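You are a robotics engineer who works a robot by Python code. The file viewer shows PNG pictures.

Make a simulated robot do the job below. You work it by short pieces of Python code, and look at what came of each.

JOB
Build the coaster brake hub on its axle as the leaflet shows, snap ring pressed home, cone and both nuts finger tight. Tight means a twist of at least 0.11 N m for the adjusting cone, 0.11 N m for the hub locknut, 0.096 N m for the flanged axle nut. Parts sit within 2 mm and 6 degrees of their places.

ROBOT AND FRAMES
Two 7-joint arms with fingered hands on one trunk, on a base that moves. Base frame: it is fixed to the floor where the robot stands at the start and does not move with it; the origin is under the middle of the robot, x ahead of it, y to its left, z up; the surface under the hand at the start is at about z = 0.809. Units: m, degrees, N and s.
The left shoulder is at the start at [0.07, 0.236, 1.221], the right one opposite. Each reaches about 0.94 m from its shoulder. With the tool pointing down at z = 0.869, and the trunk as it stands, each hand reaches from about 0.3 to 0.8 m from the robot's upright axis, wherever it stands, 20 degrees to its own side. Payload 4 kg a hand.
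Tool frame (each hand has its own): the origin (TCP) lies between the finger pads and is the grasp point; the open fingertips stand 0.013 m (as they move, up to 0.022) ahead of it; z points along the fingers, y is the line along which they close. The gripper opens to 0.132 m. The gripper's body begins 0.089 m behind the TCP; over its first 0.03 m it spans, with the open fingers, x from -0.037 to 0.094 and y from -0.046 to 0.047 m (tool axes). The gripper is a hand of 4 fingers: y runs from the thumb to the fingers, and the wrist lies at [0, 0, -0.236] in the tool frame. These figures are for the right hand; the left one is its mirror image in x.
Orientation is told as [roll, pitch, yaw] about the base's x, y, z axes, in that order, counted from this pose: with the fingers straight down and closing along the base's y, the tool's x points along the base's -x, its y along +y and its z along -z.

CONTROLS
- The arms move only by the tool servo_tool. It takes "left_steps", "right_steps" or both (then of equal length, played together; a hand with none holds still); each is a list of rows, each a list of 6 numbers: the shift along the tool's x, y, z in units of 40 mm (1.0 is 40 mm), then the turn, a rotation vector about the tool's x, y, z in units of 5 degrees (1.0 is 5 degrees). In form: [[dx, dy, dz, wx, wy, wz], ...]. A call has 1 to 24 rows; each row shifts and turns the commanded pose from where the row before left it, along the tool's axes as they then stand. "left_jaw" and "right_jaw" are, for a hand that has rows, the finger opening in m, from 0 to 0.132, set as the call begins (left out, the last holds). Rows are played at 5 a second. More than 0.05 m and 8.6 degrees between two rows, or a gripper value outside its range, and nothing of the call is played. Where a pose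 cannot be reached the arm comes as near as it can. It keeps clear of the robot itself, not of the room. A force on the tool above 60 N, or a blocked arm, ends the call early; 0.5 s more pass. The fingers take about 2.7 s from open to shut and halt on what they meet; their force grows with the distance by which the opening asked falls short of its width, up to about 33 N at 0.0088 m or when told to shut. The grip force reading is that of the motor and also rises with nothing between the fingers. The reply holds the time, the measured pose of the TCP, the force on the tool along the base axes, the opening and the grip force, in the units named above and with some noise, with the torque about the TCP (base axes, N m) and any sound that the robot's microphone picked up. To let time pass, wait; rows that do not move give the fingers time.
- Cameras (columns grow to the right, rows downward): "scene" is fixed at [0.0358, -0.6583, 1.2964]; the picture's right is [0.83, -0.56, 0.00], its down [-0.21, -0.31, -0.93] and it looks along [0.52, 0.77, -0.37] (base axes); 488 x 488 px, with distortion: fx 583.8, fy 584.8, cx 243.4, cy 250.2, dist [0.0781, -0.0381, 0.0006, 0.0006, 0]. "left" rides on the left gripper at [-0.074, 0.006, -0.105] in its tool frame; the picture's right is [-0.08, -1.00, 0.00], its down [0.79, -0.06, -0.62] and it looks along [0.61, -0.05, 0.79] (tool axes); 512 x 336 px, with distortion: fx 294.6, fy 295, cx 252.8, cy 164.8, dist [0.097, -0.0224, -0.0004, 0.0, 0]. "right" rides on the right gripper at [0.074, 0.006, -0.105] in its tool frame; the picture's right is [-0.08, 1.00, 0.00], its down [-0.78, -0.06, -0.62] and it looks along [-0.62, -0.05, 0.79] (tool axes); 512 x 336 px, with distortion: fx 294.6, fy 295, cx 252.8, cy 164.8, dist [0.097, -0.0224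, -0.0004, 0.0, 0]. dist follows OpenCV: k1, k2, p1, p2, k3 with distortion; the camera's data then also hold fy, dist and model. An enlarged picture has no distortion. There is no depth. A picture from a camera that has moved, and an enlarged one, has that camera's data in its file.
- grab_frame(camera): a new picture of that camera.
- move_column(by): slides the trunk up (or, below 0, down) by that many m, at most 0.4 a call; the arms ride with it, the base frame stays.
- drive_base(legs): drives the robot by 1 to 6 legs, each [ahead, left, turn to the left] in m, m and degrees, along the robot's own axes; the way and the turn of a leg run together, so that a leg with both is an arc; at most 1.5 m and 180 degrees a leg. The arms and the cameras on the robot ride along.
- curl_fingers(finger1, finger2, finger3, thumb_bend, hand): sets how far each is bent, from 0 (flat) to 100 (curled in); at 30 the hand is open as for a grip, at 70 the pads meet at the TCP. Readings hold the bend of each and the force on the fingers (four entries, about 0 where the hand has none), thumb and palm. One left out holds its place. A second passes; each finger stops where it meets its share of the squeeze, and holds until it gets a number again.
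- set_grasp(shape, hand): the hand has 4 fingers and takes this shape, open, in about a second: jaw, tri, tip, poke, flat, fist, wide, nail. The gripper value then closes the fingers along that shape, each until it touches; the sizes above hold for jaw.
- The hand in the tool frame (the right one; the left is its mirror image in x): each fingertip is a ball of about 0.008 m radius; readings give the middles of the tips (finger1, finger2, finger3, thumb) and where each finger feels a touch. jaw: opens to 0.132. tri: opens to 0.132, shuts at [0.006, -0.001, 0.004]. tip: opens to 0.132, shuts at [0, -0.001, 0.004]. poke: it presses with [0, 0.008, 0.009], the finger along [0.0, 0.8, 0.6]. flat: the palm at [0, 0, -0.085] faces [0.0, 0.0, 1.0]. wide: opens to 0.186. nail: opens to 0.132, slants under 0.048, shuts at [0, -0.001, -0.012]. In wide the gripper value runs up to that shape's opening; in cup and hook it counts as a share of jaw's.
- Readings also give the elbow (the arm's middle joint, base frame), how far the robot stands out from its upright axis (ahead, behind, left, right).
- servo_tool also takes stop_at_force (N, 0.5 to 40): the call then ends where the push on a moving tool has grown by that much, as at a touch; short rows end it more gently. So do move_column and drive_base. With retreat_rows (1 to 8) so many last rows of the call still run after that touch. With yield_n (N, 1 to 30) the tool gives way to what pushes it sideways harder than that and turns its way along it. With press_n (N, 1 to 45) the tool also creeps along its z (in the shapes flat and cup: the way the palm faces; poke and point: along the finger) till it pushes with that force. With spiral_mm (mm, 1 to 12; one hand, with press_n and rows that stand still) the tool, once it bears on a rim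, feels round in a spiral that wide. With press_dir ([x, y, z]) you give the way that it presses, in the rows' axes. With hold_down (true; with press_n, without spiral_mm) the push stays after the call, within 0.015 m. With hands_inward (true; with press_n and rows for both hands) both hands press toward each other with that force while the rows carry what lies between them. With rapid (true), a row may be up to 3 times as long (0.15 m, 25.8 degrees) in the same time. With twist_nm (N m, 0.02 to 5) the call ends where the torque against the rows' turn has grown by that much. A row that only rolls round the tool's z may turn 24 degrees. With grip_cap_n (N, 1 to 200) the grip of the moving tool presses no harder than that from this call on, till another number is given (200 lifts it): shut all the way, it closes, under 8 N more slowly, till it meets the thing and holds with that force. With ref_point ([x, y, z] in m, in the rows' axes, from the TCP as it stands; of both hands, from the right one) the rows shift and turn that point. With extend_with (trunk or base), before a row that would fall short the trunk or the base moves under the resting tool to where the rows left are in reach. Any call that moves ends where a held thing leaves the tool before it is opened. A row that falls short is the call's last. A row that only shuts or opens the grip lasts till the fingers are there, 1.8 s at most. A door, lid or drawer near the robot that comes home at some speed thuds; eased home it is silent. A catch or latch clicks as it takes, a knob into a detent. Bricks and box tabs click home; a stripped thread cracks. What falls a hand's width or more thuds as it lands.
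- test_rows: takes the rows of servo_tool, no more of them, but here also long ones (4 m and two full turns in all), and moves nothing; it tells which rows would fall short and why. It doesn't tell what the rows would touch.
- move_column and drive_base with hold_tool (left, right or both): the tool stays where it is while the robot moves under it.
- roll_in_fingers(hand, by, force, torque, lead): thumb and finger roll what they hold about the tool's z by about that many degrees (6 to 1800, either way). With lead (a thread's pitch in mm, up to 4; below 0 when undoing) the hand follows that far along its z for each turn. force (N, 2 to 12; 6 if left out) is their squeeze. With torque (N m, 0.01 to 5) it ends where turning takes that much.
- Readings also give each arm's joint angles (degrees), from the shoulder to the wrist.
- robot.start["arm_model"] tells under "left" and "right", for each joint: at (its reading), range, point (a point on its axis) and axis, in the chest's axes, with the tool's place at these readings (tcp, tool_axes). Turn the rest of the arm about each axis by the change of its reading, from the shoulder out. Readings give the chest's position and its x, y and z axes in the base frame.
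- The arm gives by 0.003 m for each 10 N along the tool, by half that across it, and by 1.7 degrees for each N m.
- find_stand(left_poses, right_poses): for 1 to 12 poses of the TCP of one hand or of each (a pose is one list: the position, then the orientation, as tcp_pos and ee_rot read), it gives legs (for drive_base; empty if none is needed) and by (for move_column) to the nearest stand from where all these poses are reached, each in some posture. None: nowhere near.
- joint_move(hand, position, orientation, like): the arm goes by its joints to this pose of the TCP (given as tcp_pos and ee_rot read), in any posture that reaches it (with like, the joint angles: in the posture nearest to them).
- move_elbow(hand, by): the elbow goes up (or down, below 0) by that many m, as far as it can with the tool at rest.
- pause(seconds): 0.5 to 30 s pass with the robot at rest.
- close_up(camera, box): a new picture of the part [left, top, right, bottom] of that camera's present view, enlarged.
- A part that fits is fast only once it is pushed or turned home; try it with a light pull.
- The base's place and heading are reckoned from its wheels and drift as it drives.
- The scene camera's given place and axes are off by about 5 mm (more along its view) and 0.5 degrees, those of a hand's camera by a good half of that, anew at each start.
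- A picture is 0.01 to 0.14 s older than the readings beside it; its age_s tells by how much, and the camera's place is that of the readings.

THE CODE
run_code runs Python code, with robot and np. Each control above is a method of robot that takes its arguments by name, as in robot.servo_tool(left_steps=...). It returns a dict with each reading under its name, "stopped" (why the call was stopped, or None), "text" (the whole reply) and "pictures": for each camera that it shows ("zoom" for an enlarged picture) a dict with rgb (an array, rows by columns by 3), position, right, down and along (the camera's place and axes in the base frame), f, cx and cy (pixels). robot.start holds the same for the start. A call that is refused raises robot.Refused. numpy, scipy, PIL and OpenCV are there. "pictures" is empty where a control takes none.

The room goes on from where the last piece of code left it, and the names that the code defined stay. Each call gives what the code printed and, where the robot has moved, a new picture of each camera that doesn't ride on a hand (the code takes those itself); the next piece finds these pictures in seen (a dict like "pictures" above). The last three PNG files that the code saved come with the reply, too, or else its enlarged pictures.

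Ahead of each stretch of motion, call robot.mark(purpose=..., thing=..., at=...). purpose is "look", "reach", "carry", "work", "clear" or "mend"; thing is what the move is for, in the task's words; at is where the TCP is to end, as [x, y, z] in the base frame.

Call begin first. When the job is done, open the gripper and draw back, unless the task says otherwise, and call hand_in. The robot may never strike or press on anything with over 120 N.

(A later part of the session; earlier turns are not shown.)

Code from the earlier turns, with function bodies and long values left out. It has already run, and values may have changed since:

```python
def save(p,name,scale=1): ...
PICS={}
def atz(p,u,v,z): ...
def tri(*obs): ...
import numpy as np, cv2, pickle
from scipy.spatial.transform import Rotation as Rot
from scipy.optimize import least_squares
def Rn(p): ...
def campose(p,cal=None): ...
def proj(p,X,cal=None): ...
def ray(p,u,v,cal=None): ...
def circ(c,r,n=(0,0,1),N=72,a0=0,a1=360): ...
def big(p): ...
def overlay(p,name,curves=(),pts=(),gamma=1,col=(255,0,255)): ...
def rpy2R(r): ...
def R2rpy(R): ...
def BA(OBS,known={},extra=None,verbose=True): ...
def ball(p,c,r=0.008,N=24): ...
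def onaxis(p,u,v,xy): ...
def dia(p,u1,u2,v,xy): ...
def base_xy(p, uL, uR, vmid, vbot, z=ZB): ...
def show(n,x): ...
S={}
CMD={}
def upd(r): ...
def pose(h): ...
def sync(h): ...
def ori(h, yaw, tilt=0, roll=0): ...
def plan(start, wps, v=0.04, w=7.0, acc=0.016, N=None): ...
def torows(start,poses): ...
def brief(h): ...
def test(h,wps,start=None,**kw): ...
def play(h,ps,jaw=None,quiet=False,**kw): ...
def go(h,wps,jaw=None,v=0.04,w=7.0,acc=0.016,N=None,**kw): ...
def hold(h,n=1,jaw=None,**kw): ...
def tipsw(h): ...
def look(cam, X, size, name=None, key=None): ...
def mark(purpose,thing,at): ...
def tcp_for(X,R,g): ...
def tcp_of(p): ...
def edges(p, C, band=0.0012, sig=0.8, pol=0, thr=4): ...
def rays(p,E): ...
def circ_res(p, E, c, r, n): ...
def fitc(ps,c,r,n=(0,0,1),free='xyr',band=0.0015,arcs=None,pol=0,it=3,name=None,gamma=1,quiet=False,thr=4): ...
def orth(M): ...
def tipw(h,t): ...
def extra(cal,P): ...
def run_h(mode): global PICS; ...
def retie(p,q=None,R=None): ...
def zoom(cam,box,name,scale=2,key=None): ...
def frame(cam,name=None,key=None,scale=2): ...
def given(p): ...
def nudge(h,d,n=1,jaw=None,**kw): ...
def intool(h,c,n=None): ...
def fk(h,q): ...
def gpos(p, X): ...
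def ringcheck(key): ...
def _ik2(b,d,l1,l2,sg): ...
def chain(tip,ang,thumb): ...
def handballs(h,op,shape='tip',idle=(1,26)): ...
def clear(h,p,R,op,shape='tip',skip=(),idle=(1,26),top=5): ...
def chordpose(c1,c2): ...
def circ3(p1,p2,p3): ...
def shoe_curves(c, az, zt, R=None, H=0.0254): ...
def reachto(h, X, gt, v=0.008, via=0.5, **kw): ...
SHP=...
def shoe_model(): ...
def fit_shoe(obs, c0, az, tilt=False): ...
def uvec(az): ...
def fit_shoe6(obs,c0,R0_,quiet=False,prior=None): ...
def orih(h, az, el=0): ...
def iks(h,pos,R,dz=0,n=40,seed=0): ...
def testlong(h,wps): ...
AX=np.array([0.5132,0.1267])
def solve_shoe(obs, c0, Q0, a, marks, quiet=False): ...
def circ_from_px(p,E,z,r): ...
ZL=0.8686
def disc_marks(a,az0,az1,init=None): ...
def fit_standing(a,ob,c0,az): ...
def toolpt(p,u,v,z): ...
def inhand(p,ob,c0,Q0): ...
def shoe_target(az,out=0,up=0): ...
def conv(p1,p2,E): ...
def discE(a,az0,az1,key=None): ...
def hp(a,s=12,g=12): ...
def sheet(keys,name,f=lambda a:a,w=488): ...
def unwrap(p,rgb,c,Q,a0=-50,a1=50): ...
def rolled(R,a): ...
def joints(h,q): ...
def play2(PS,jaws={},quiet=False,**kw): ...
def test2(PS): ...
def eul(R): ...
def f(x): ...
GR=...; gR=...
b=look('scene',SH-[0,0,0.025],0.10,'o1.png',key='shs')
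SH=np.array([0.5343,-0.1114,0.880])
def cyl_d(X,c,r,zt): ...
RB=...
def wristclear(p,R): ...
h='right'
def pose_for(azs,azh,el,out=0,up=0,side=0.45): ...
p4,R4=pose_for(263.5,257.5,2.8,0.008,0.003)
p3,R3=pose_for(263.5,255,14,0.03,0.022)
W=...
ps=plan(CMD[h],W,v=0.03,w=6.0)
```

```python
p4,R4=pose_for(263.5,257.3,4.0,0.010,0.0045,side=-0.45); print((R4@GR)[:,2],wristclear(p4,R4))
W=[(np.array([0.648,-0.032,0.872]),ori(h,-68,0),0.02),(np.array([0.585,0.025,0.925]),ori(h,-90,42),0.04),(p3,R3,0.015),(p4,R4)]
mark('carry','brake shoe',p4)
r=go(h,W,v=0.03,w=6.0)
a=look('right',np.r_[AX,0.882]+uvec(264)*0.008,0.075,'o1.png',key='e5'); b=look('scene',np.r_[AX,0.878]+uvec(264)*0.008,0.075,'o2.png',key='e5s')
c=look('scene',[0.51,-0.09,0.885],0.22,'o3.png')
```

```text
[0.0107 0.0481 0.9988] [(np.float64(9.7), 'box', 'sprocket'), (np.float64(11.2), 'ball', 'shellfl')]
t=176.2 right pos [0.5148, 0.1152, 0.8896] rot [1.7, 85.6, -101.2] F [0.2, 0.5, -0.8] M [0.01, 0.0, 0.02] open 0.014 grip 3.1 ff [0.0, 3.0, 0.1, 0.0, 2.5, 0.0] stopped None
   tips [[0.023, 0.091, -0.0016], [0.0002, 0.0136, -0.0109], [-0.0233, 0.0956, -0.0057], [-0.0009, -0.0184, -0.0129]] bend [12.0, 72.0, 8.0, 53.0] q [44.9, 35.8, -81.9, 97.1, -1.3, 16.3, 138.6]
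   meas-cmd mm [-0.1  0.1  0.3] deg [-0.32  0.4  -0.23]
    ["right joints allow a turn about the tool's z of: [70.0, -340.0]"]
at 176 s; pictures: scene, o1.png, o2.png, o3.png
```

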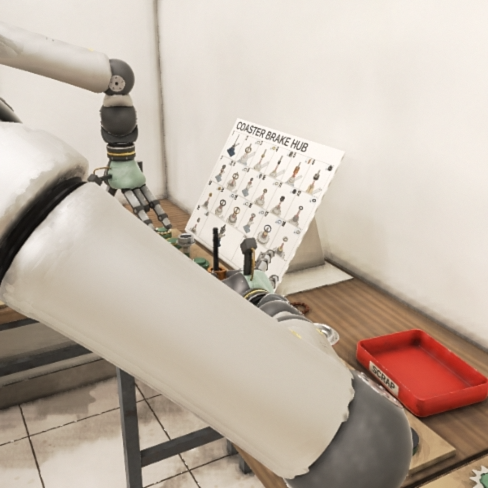

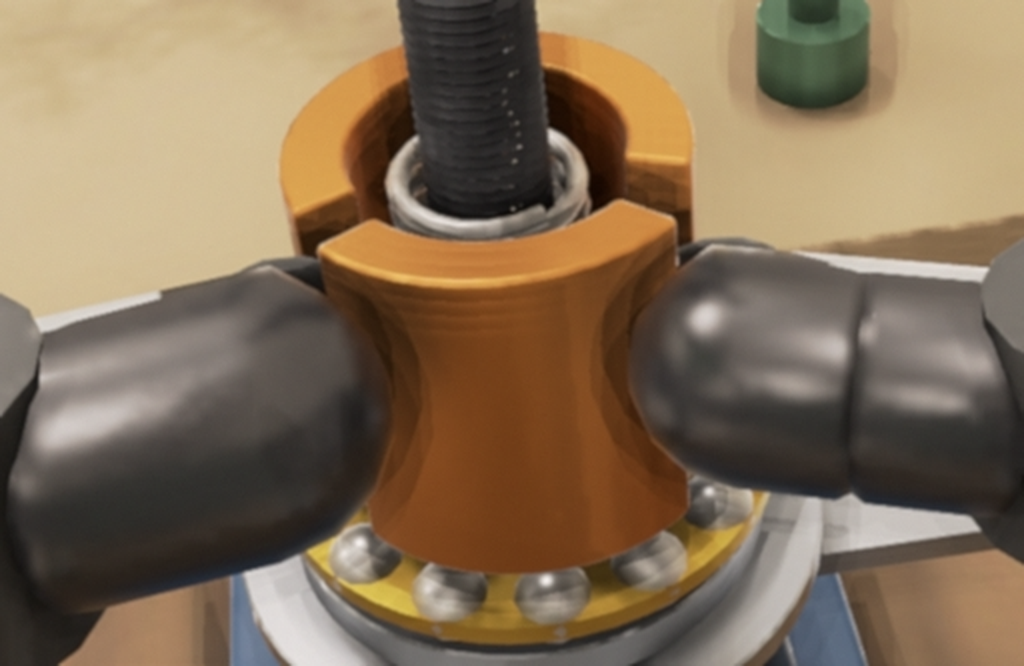

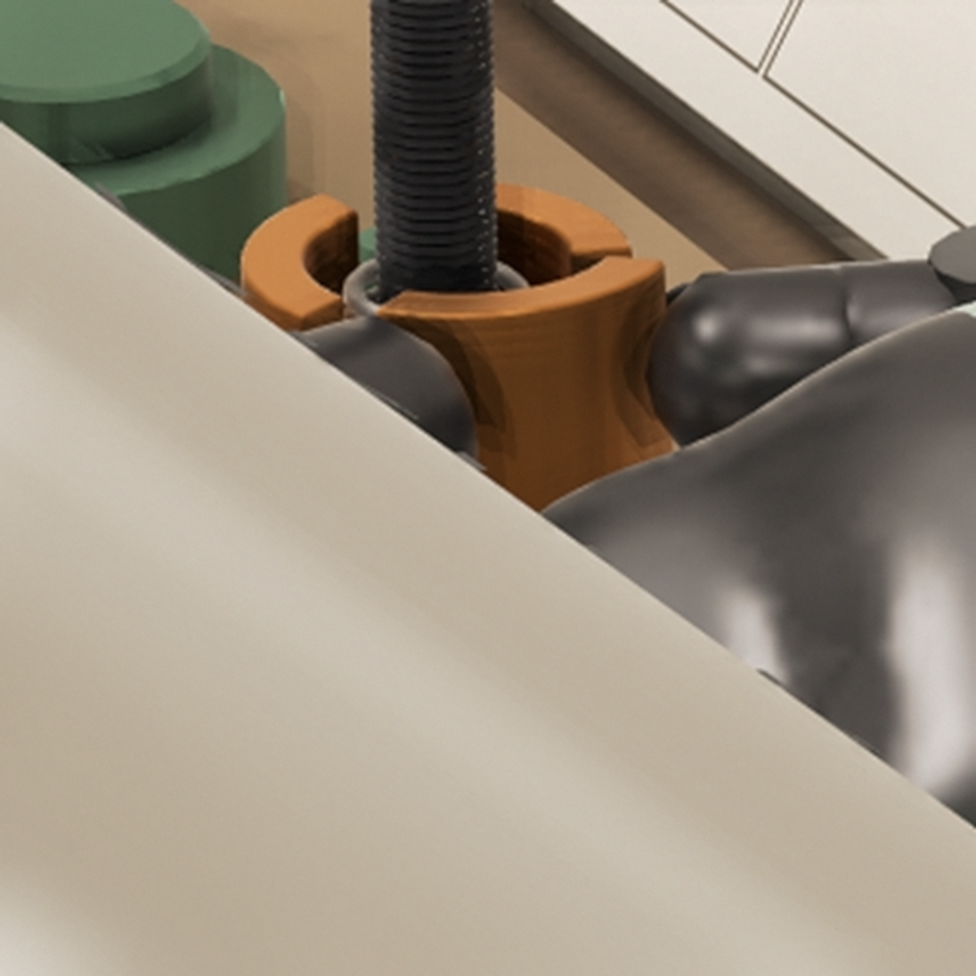

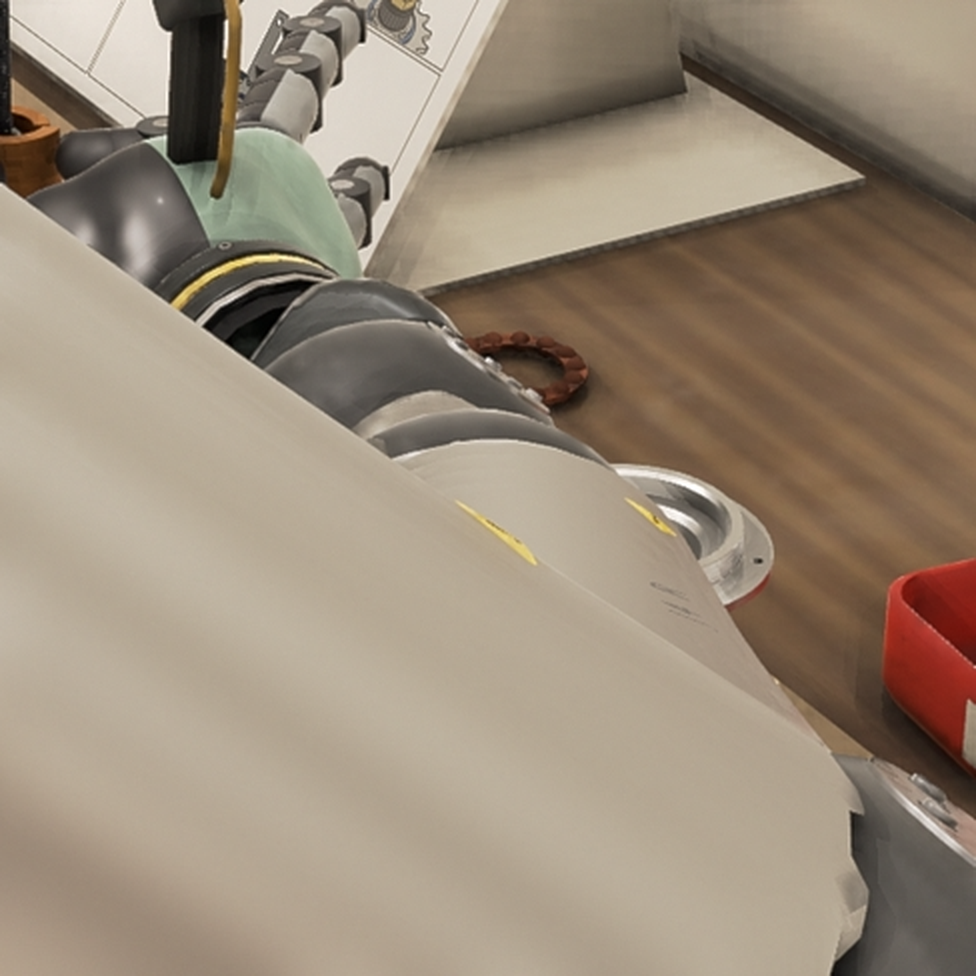

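```python
def Qz(az): return Rot.from_euler('z',az,degrees=True).as_matrix()
NB=[np.array([0,0,144.5]),np.array([0,0,24.5])]
def solve3(obsH,obsN,a,marks,c0,Q0,prior_hand=None):
    def unpack(x):
        a['dp']=np.r_[0,0,0,x[6:9]/1000]
        return np.array(c0)+x[:3]/1000,Rot.from_rotvec(np.radians(x[3:6])).as_matrix()@Q0,[(np.r_[AX+x[9+3*i:11+3*i]/1000,ZL+0.0254+x[15]/1000],Qz(x[11+3*i])) for i in range(2)]
    def e(p,X,u,v): return (proj(p,X)-[u,v])*np.linalg.norm(X-p['position'])/(p['f']*p['scale'])*1000
    def f(x):
        c,R,N=unpack(x)
        r=[e(p,c+R@SHP[k],u,v) for p,k,u,v in obsH]+[e(p,N[i][0]+N[i][1]@SHP[k],u,v) for i,p,k,u,v in obsN]
        for m in marks: r.append(circ_res(a,m[0],m[1],m[2],(0,0,1))*1000*np.sqrt(6/len(m[0])))
        r.append(x[6:9]*0.03); r.append((x[9:15]-np.r_[NB[0],NB[1]])*np.array([.1,.1,.03]*2)); r.append(x[15:]*0.5)
        return np.concatenate(r)
    s=least_squares(f,np.r_[np.zeros(9),NB[0],NB[1],0],loss='soft_l1',f_scale=0.2); c,R,N=unpack(s.x)
    foot=c+R@np.array([0.00628,0,-0.0254]); d=foot[:2]-AX; u=uvec(264.5)[:2]
    print('held: az %.1f top'%(np.degrees(np.arctan2(R[1,0],R[0,0]))%360),R[:,2].round(3),'foot out %.2f side %.2f up %.2f'%(1000*(d@u-0.00628),1000*(d@uvec(354.5)[:2]),1000*(foot[2]-ZL)))
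    print('hand err',s.x[6:9].round(1),'nb',s.x[9:].round(1),'res',np.abs(s.fun).max().round(2))
    return c,R,s.x,N
a=PICS['e5'];b=PICS['e5s']
q,R=pose('right')
E=discE(a,190,330,key='e5d')
obsH=[(a,'oR',319,249),(a,'iR',372,220),(a,'iL',619,200),(a,'oL',676,221),(a,'oLb',688,508),(a,'oRb',372,527),(b,'oR',378,311),(b,'iR',402,292),(b,'iL',607,257),(b,'oL',664,264)]
obsN=[(0,a,'oL',292,216),(0,a,'iL',355,190),(1,a,'oR',691,162),(1,a,'iR',627,159),(0,b,'oL',297,320),(0,b,'oR',322,194),(0,b,'iR',357,210),(1,b,'oR',632,250),(1,b,'iR',570,255)]
cH,QH,xs,N=solve3(obsH,obsN,a,[E],q+R@gR,R@GR)
for p_,nm in ((a,'o1.png'),(b,'o2.png')):
    overlay(p_,nm,[cH+m@QH.T for m in shoe_model()]+[n[0]+m@n[1].T for n in N for m in shoe_model()[:2]]+[circ(np.r_[AX,0.8563],0.0248),circ(np.r_[AX,0.8944],0.0047)])
```

```text
circle [0.513  0.1256 0.8563] dia 49.60 n [0. 0. 1.] pts 47 inl 43 med 0.03
held: az 257.9 top [0.006 0.046 0.999] foot out 7.99 side -0.39 up 4.11
hand err [ 0.2  1.4 -0.4] nb [ -0.5   0.6 144.2   0.   -0.7  26.8   0.1] res 0.44
at 176 s; pictures: o1.png, o2.png
```

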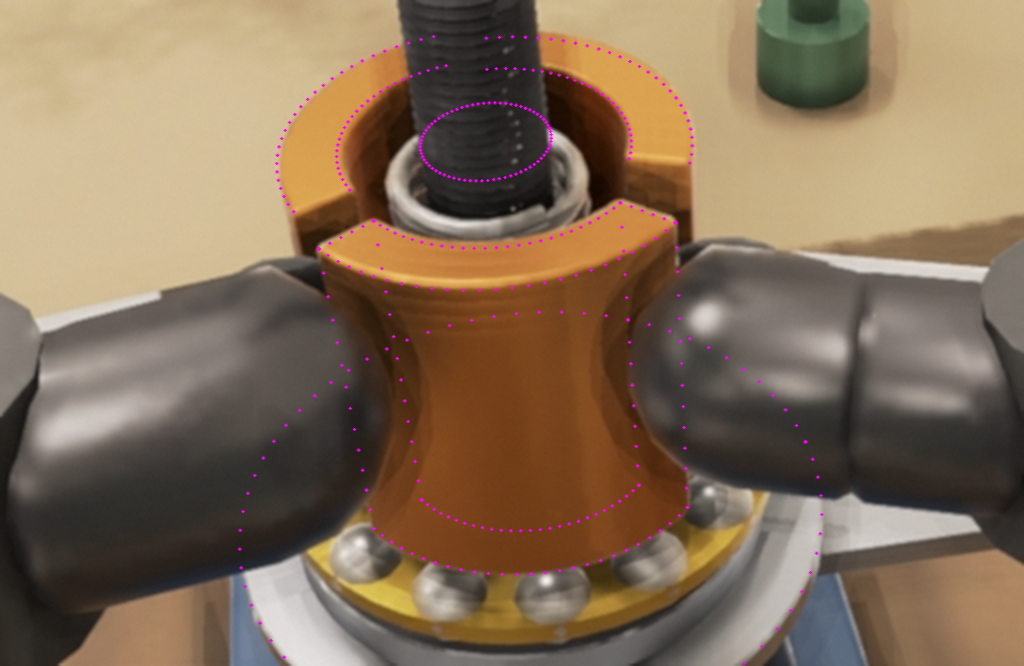

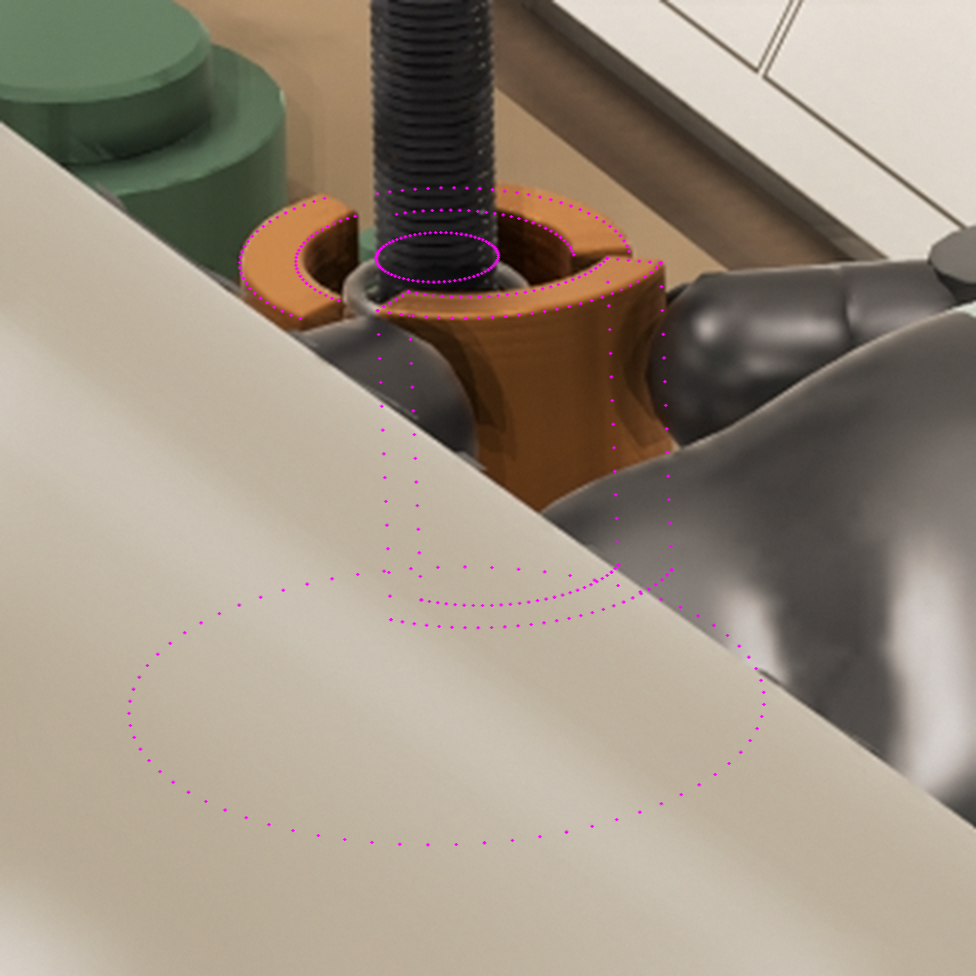

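```python
def move_foot(cH,QH,out,side,up,dyaw,dlean):
    pc,Rc=CMD[h]; q,R=pose(h); qt=q+xs[6:9]/1000
    dR=Rot.from_rotvec(np.radians(dyaw)*np.array([0,0,1.])).as_matrix()@Rot.from_rotvec(np.radians(dlean)*np.cross([0,0,1],uvec(258))).as_matrix()
    foot=cH+QH@np.array([0.00628,0,-0.0254]); want=np.r_[AX,ZL+up]+uvec(264.5)*(0.00628+out)+uvec(354.5)*side
    qn=want-dR@(foot-qt)
    print('top after',(dR@QH[:,2]).round(3),'wrist',[(float(a),b,c) for a,b,c in wristclear(qn,dR@R)],'shift',((qn-qt)*1000).round(1))
    return pc+(qn-qt),dR@Rc
h='right'
pA,RA=move_foot(cH,QH,0.0035,-0.0004,0.0014,0.3,1.2)
pB,RB_=move_foot(cH,QH,0.0012,-0.0002,0.0010,0.5,1.3)
mark('carry','brake shoe',pB)
r=go(h,[(pA,RA,0.001),(pB,RB_)],v=0.003,w=1.0,stop_at_force=3)
print(r.get('right_touch'))
a=look('right',np.r_[AX,0.880]+uvec(264)*0.004,0.075,'o1.png',key='e6'); b=look('scene',np.r_[AX,0.888]+uvec(264)*0.004,0.06,'o2.png',key='e6s')
c=look('scene',SH,0.10,'o3.png'); overlay(c,'o3.png',[circ(SH-[0,0.0004,0.006],0.032)])
```

```text
top after [0.001 0.025 1.   ] wrist [(7.0, 'ball', 'shellfl'), (7.8, 'box', 'sprocket')] shift [ 0.3  4.1 -2.6]
top after [0.001 0.024 1.   ] wrist [(5.6, 'ball', 'shellfl'), (6.9, 'box', 'sprocket')] shift [ 0.7  6.4 -3. ]
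t=177.5 right pos [0.5148, 0.1217, 0.8875] rot [4.0, 86.9, -98.1] F [0.5, -1.8, 0.8] M [-0.03, 0.01, 0.01] open 0.0142 grip 3.0 ff [0.0, 4.4, 0.0, 0.1, 4.0, 0.1] stopped None
   tips [[0.0237, 0.0909, -0.0033], [0.0002, 0.0136, -0.0109], [-0.0233, 0.0956, -0.0057], [-0.0009, -0.0184, -0.0129]] bend [12.0, 72.0, 8.0, 53.0] q [44.6, 34.2, -81.8, 95.0, -1.2, 18.4, 138.0]
   meas-cmd mm [-0.9  0.2  1.2] deg [-0.34  0.3   0.08]
    ["right joints allow a turn about the tool's z of: [70.0, -340.0]"]
[None, [0.0026, 0.0086, -0.0058], None, [0.002, -0.0143, -0.0052]]
at 177 s; pictures: scene, o1.png, o2.png, o3.png
```

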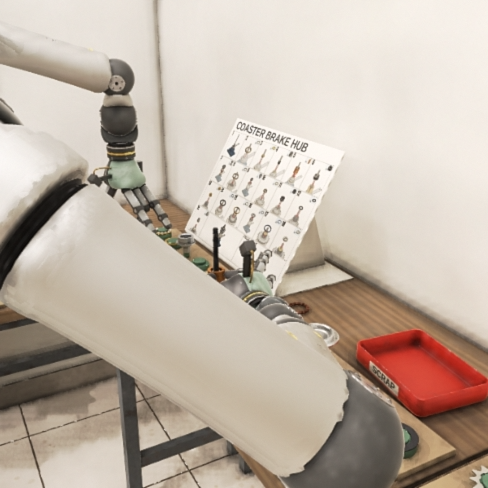

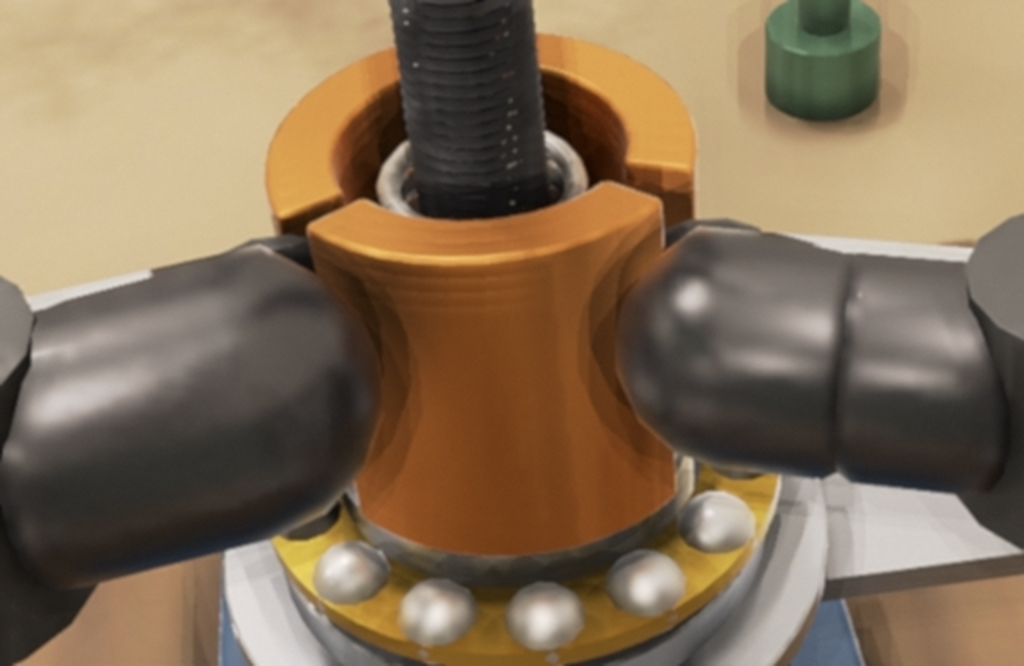

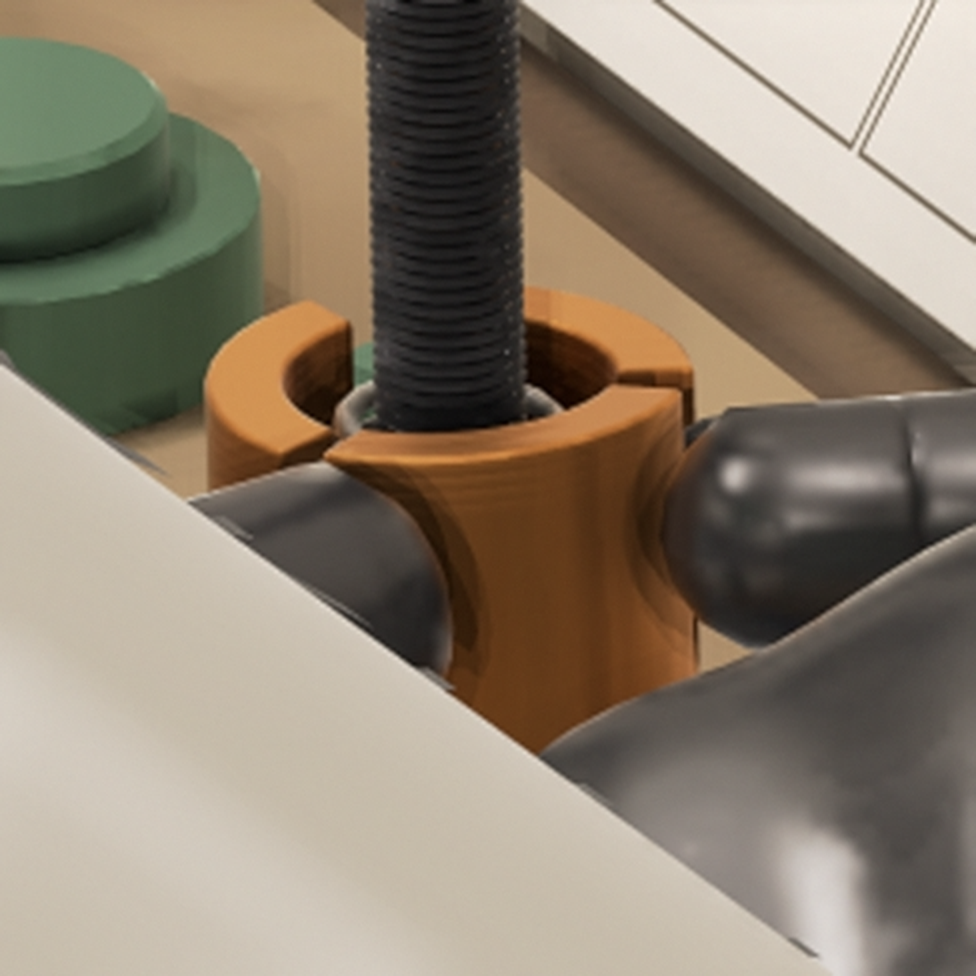

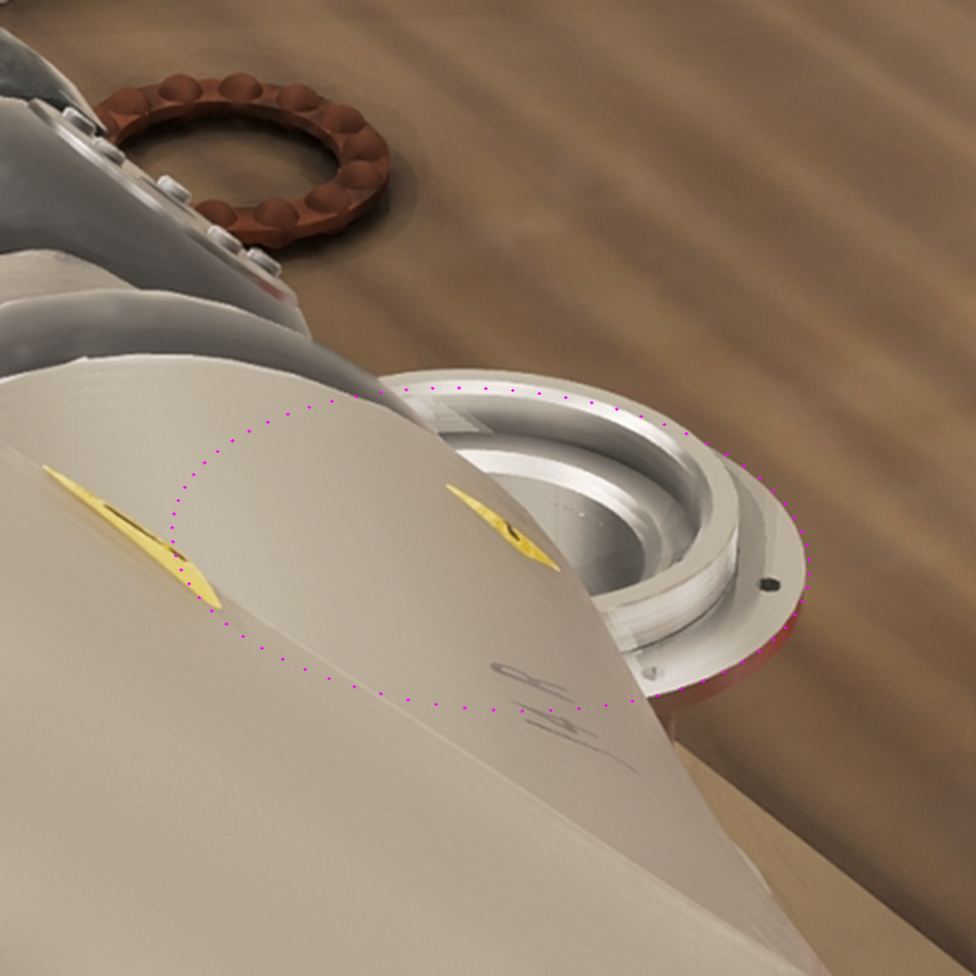

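```python
a=PICS['e6'];b=PICS['e6s']
q,R=pose('right')
E=discE(a,190,330,key='e6d')
obsH=[(a,'oR',308,229),(a,'iR',362,198),(a,'iL',605,181),(a,'oL',661,199),(a,'oLb',676,492),(a,'oRb',359,511),(b,'oR',324,456),(b,'iR',358,432),(b,'iL',612,386),(b,'oL',683,391)]
obsN=[(0,a,'oL',279,221),(0,a,'iL',341,196),(1,a,'oR',693,173),(1,a,'iR',627,165),(0,b,'oL',280,455),(0,b,'oR',304,300),(0,b,'iR',350,320),(1,b,'oR',690,376),(1,b,'iR',618,373)]
cH,QH,xs,N=solve3(obsH,obsN,a,[E],q+R@gR,R@GR)
for p_,nm in ((a,'o1.png'),(b,'o2.png')):
    overlay(p_,nm,[cH+m@QH.T for m in shoe_model()]+[n[0]+m@n[1].T for n in N for m in shoe_model()[:2]]+[circ(np.r_[AX,0.8563],0.0248),circ(np.r_[AX,ZL],0.0131)])
print(S['right_mean force'],S['right_moment'])
```

```text
circle [0.5123 0.1259 0.8563] dia 49.60 n [0. 0. 1.] pts 47 inl 39 med 0.07
held: az 257.9 top [-0.001  0.072  0.997] foot out 1.40 side -0.16 up 0.86
hand err [ 0.9  1.3 -0.7] nb [ -0.5   0.5 145.    0.2  -0.1  22.    0.3] res 0.43
[-0.43, -0.2, 2.8] [-0.03, 0.01, 0.01]
at 177 s; pictures: o1.png, o2.png
```

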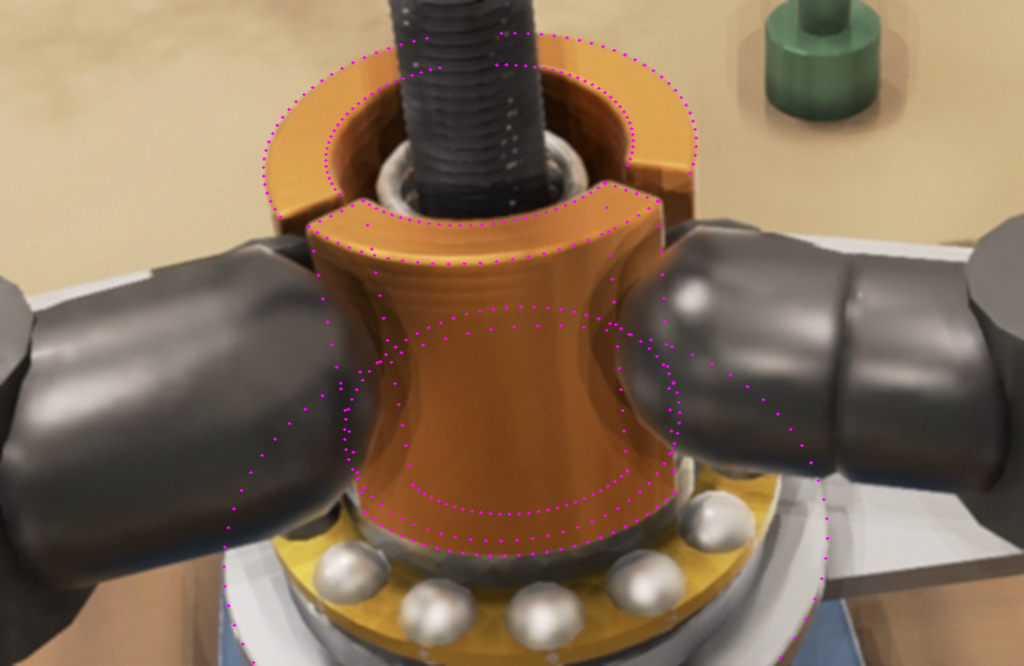

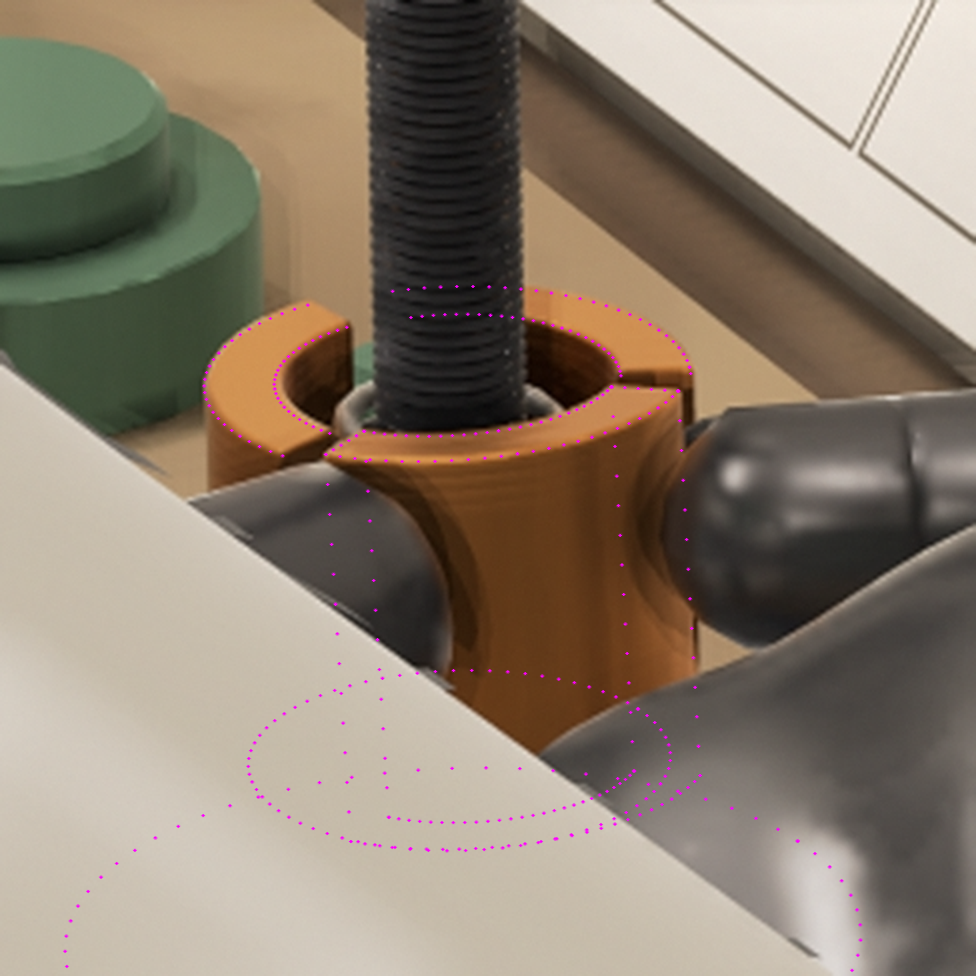

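```python
z1=look('right',np.r_[AX,0.870]+uvec(262)*0.008,0.045,None,key='e6f')
z1['dp']=a['dp']
def lug(az,r0=0.010,r1=0.0138,w=0.0011):
    u=uvec(az);t=uvec(az+90);o=np.r_[AX,0]
    return [np.linspace(o+u*r0+t*s*w+[0,0,z],o+u*r1+t*s*w+[0,0,z],6) for s in(-1,1) for z in (ZL,0.8755)]
overlay(z1,'o1.png',lug(204.5)+lug(324.5)+[circ(np.r_[AX,ZL],0.0131)],gamma=0.6)
overlay(z1,'o2.png',[],gamma=0.6)
k=PICS['c7s']; overlay(k,'o3.png',lug(204.5)+lug(324.5)+[circ(np.r_[AX,ZL],0.0131),circ(np.r_[AX,ZL],0.010)])
```

```text
at 177 s; pictures: o1.png, o2.png, o3.png
```

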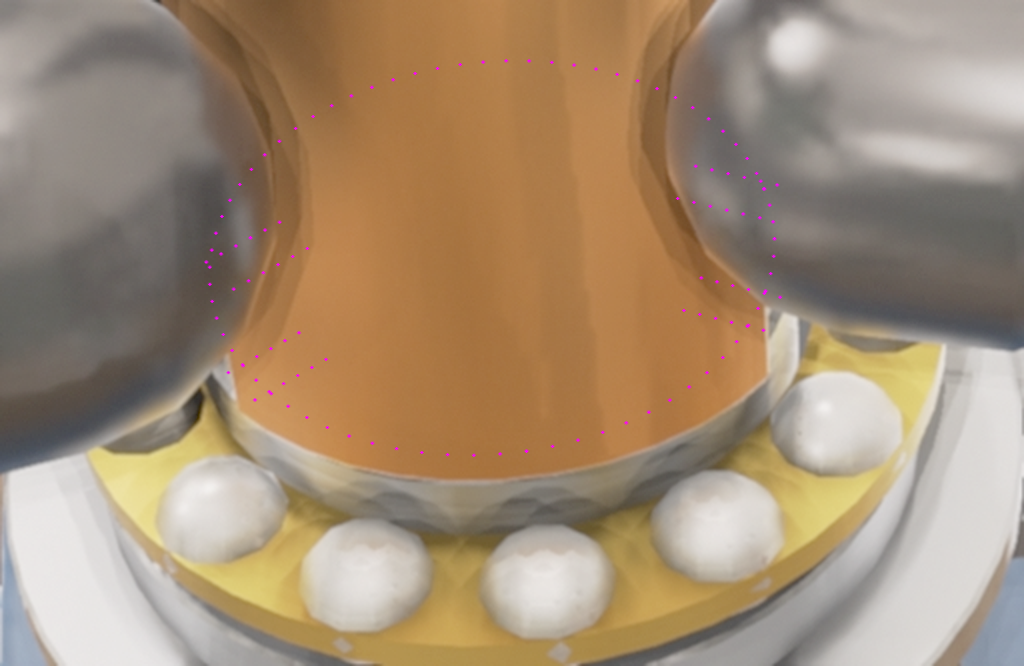

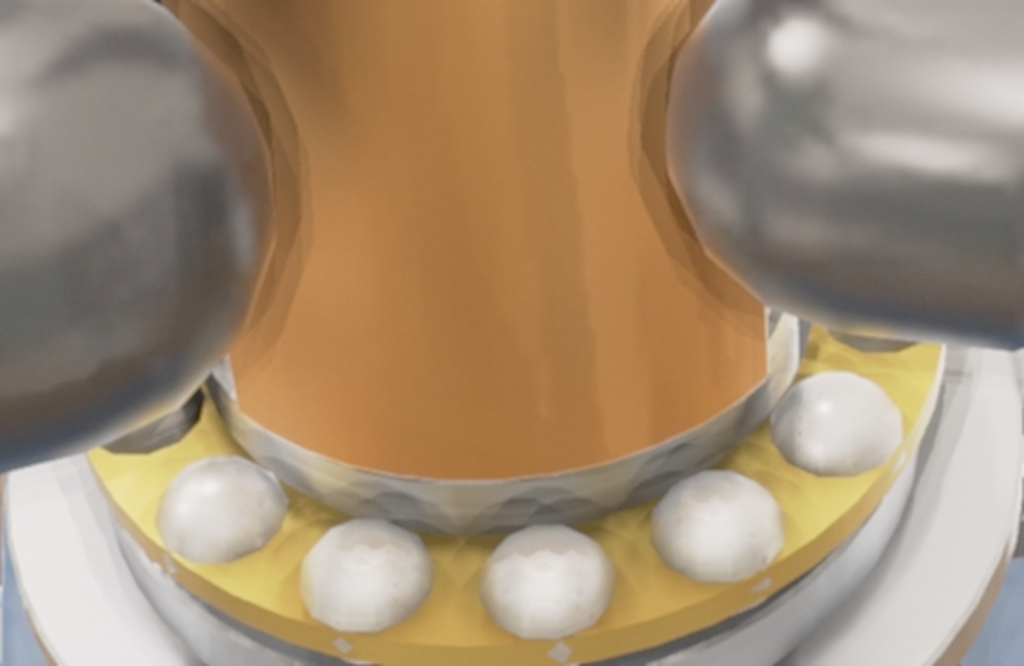

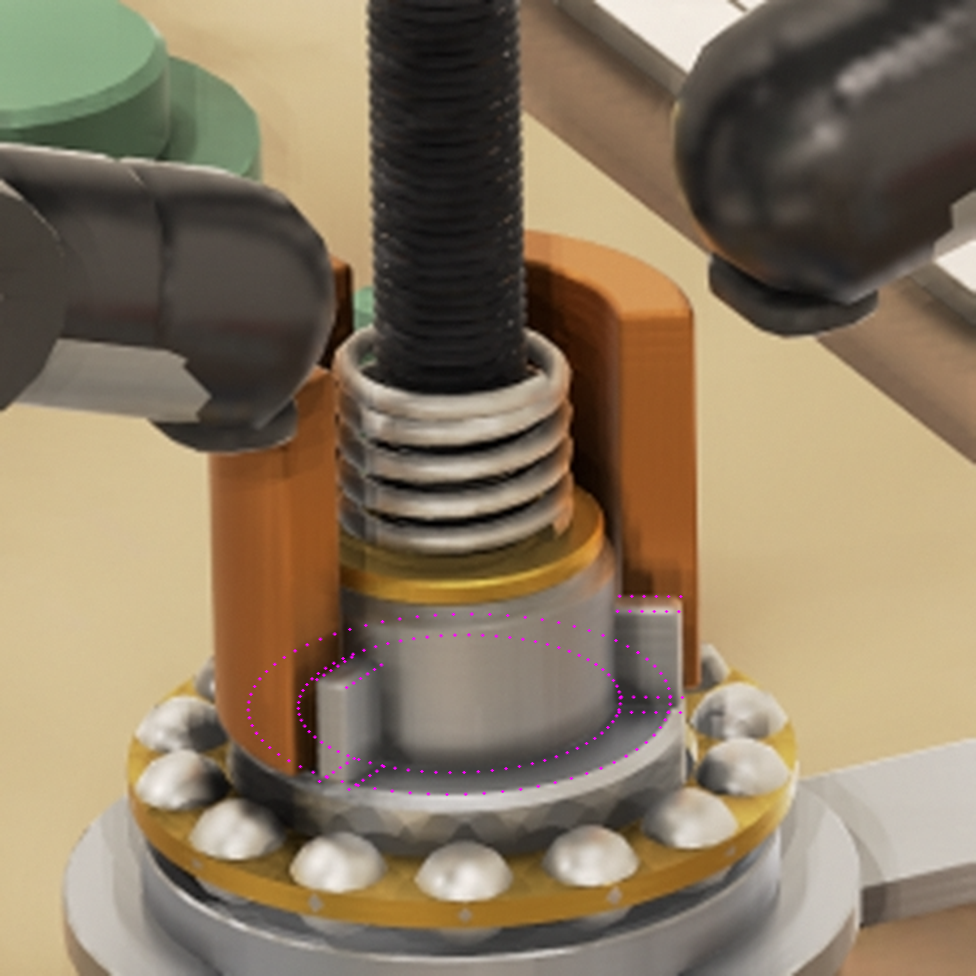

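```python
h='right'
p,R=CMD[h]
r=play(h,[(p+uvec(258)*0.0007+[0,0,-0.0002],R),(p+uvec(258)*0.0007+[0,0,-0.0010],R),(p+uvec(258)*0.0007+[0,0,-0.0010],R),(p+uvec(258)*0.0007+[0,0,-0.0010],R)])
print(r.get('right_touch'),r.get('right_mean force'))
a=look('right',np.r_[AX,0.880]+uvec(264)*0.004,0.075,'o1.png',key='e7'); b=look('scene',np.r_[AX,0.888]+uvec(264)*0.004,0.06,'o2.png',key='e7s')
```

```text
t=178.3 right pos [0.516, 0.1207, 0.8861] rot [3.7, 86.9, -98.3] F [0.4, -0.3, 2.1] M [-0.06, -0.02, 0.0] open 0.0142 grip 3.0 ff [0.0, 3.4, 0.1, 0.1, 2.8, 0.1] stopped None
   tips [[0.0237, 0.0909, -0.0033], [0.0002, 0.0136, -0.0109], [-0.0233, 0.0956, -0.0057], [0.0002, -0.0194, -0.0128]] bend [12.0, 72.0, 8.0, 53.0] q [44.5, 34.3, -81.8, 94.9, -1.1, 18.5, 138.0]
   meas-cmd mm [ 0.5 -0.2  0.8] deg [-0.34  0.31  0.18]
    ["right joints allow a turn about the tool's z of: [70.0, -340.0]"]
[None, [0.0008, 0.0078, -0.0051], None, [-0.0008, -0.0139, -0.0056]] [0.34, -0.4, 1.71]
at 178 s; pictures: scene, o1.png, o2.png
```

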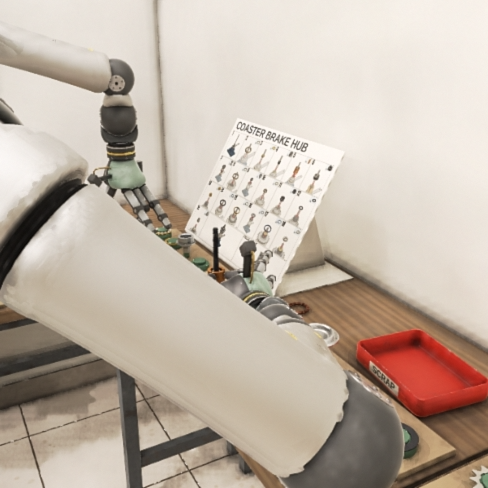

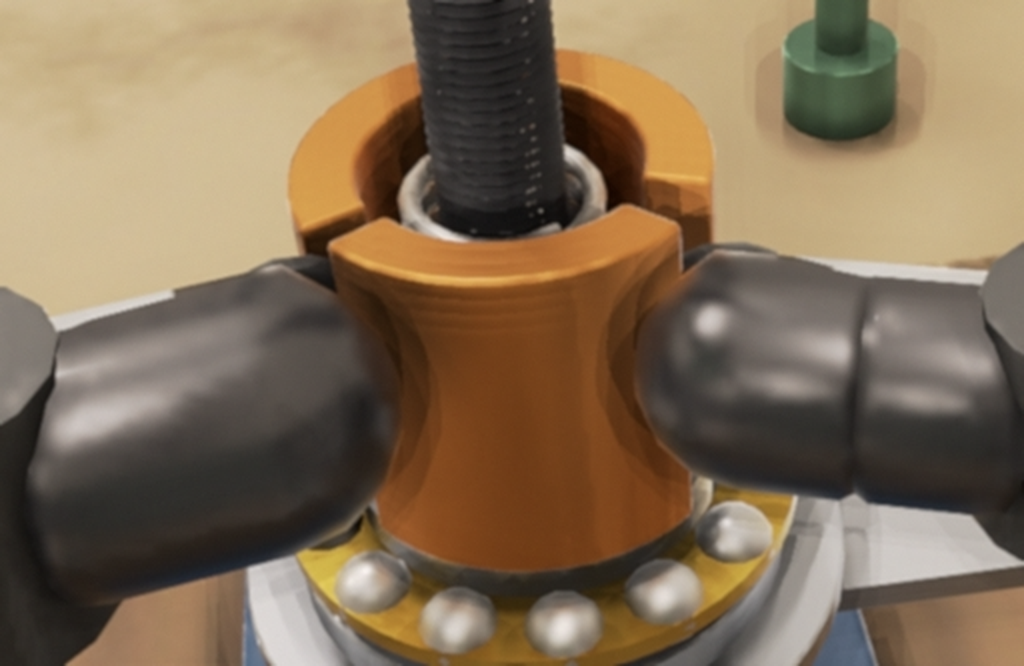

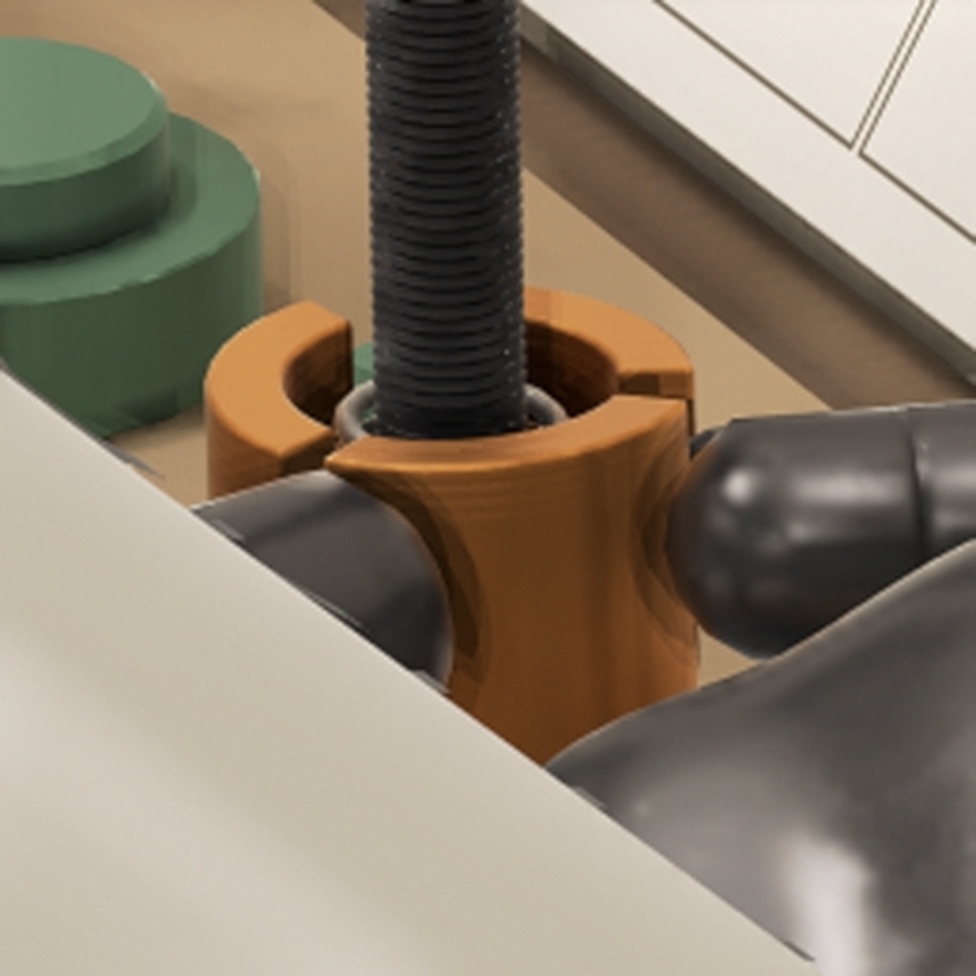

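```python
a=PICS['e7'];b=PICS['e7s']
q,R=pose('right')
E=discE(a,190,330,key='e7d')
obsH=[(a,'oR',328,246),(a,'iR',383,217),(a,'iL',624,204),(a,'oL',680,225),(a,'oLb',691,514),(a,'oRb',379,526),(b,'oR',325,463),(b,'iR',360,440),(b,'iL',616,394),(b,'oL',688,400)]
obsN=[(0,a,'oL',300,231),(0,a,'iL',362,208),(1,a,'oR',711,181),(1,a,'iR',645,176),(0,b,'oL',280,456),(0,b,'oR',304,300),(0,b,'iR',350,320),(1,b,'oR',690,376),(1,b,'iR',618,373)]
cH,QH,xs,N=solve3(obsH,obsN,a,[E],q+R@gR,R@GR)
for p_,nm in ((a,'o1.png'),(b,'o2.png')):
    overlay(p_,nm,[cH+m@QH.T for m in shoe_model()]+[n[0]+m@n[1].T for n in N for m in shoe_model()[:2]]+[circ(np.r_[AX,0.8563],0.0248),circ(np.r_[AX,ZL],0.0131)])
com=cH+QH@[0.0108,0,-0.0127]; print('COM r',np.linalg.norm(com[:2]-AX))
```

```text
circle [0.5135 0.1248 0.8563] dia 49.60 n [0. 0. 1.] pts 47 inl 40 med 0.06
held: az 256.5 top [0.003 0.068 0.998] foot out 2.01 side -0.37 up 0.61
hand err [-0.4  1.8  0.2] nb [ -0.5   0.5 144.9   0.1  -0.2  24.1   0.3] res 0.44
COM r 0.011939276453593271
at 178 s; pictures: o1.png, o2.png
```

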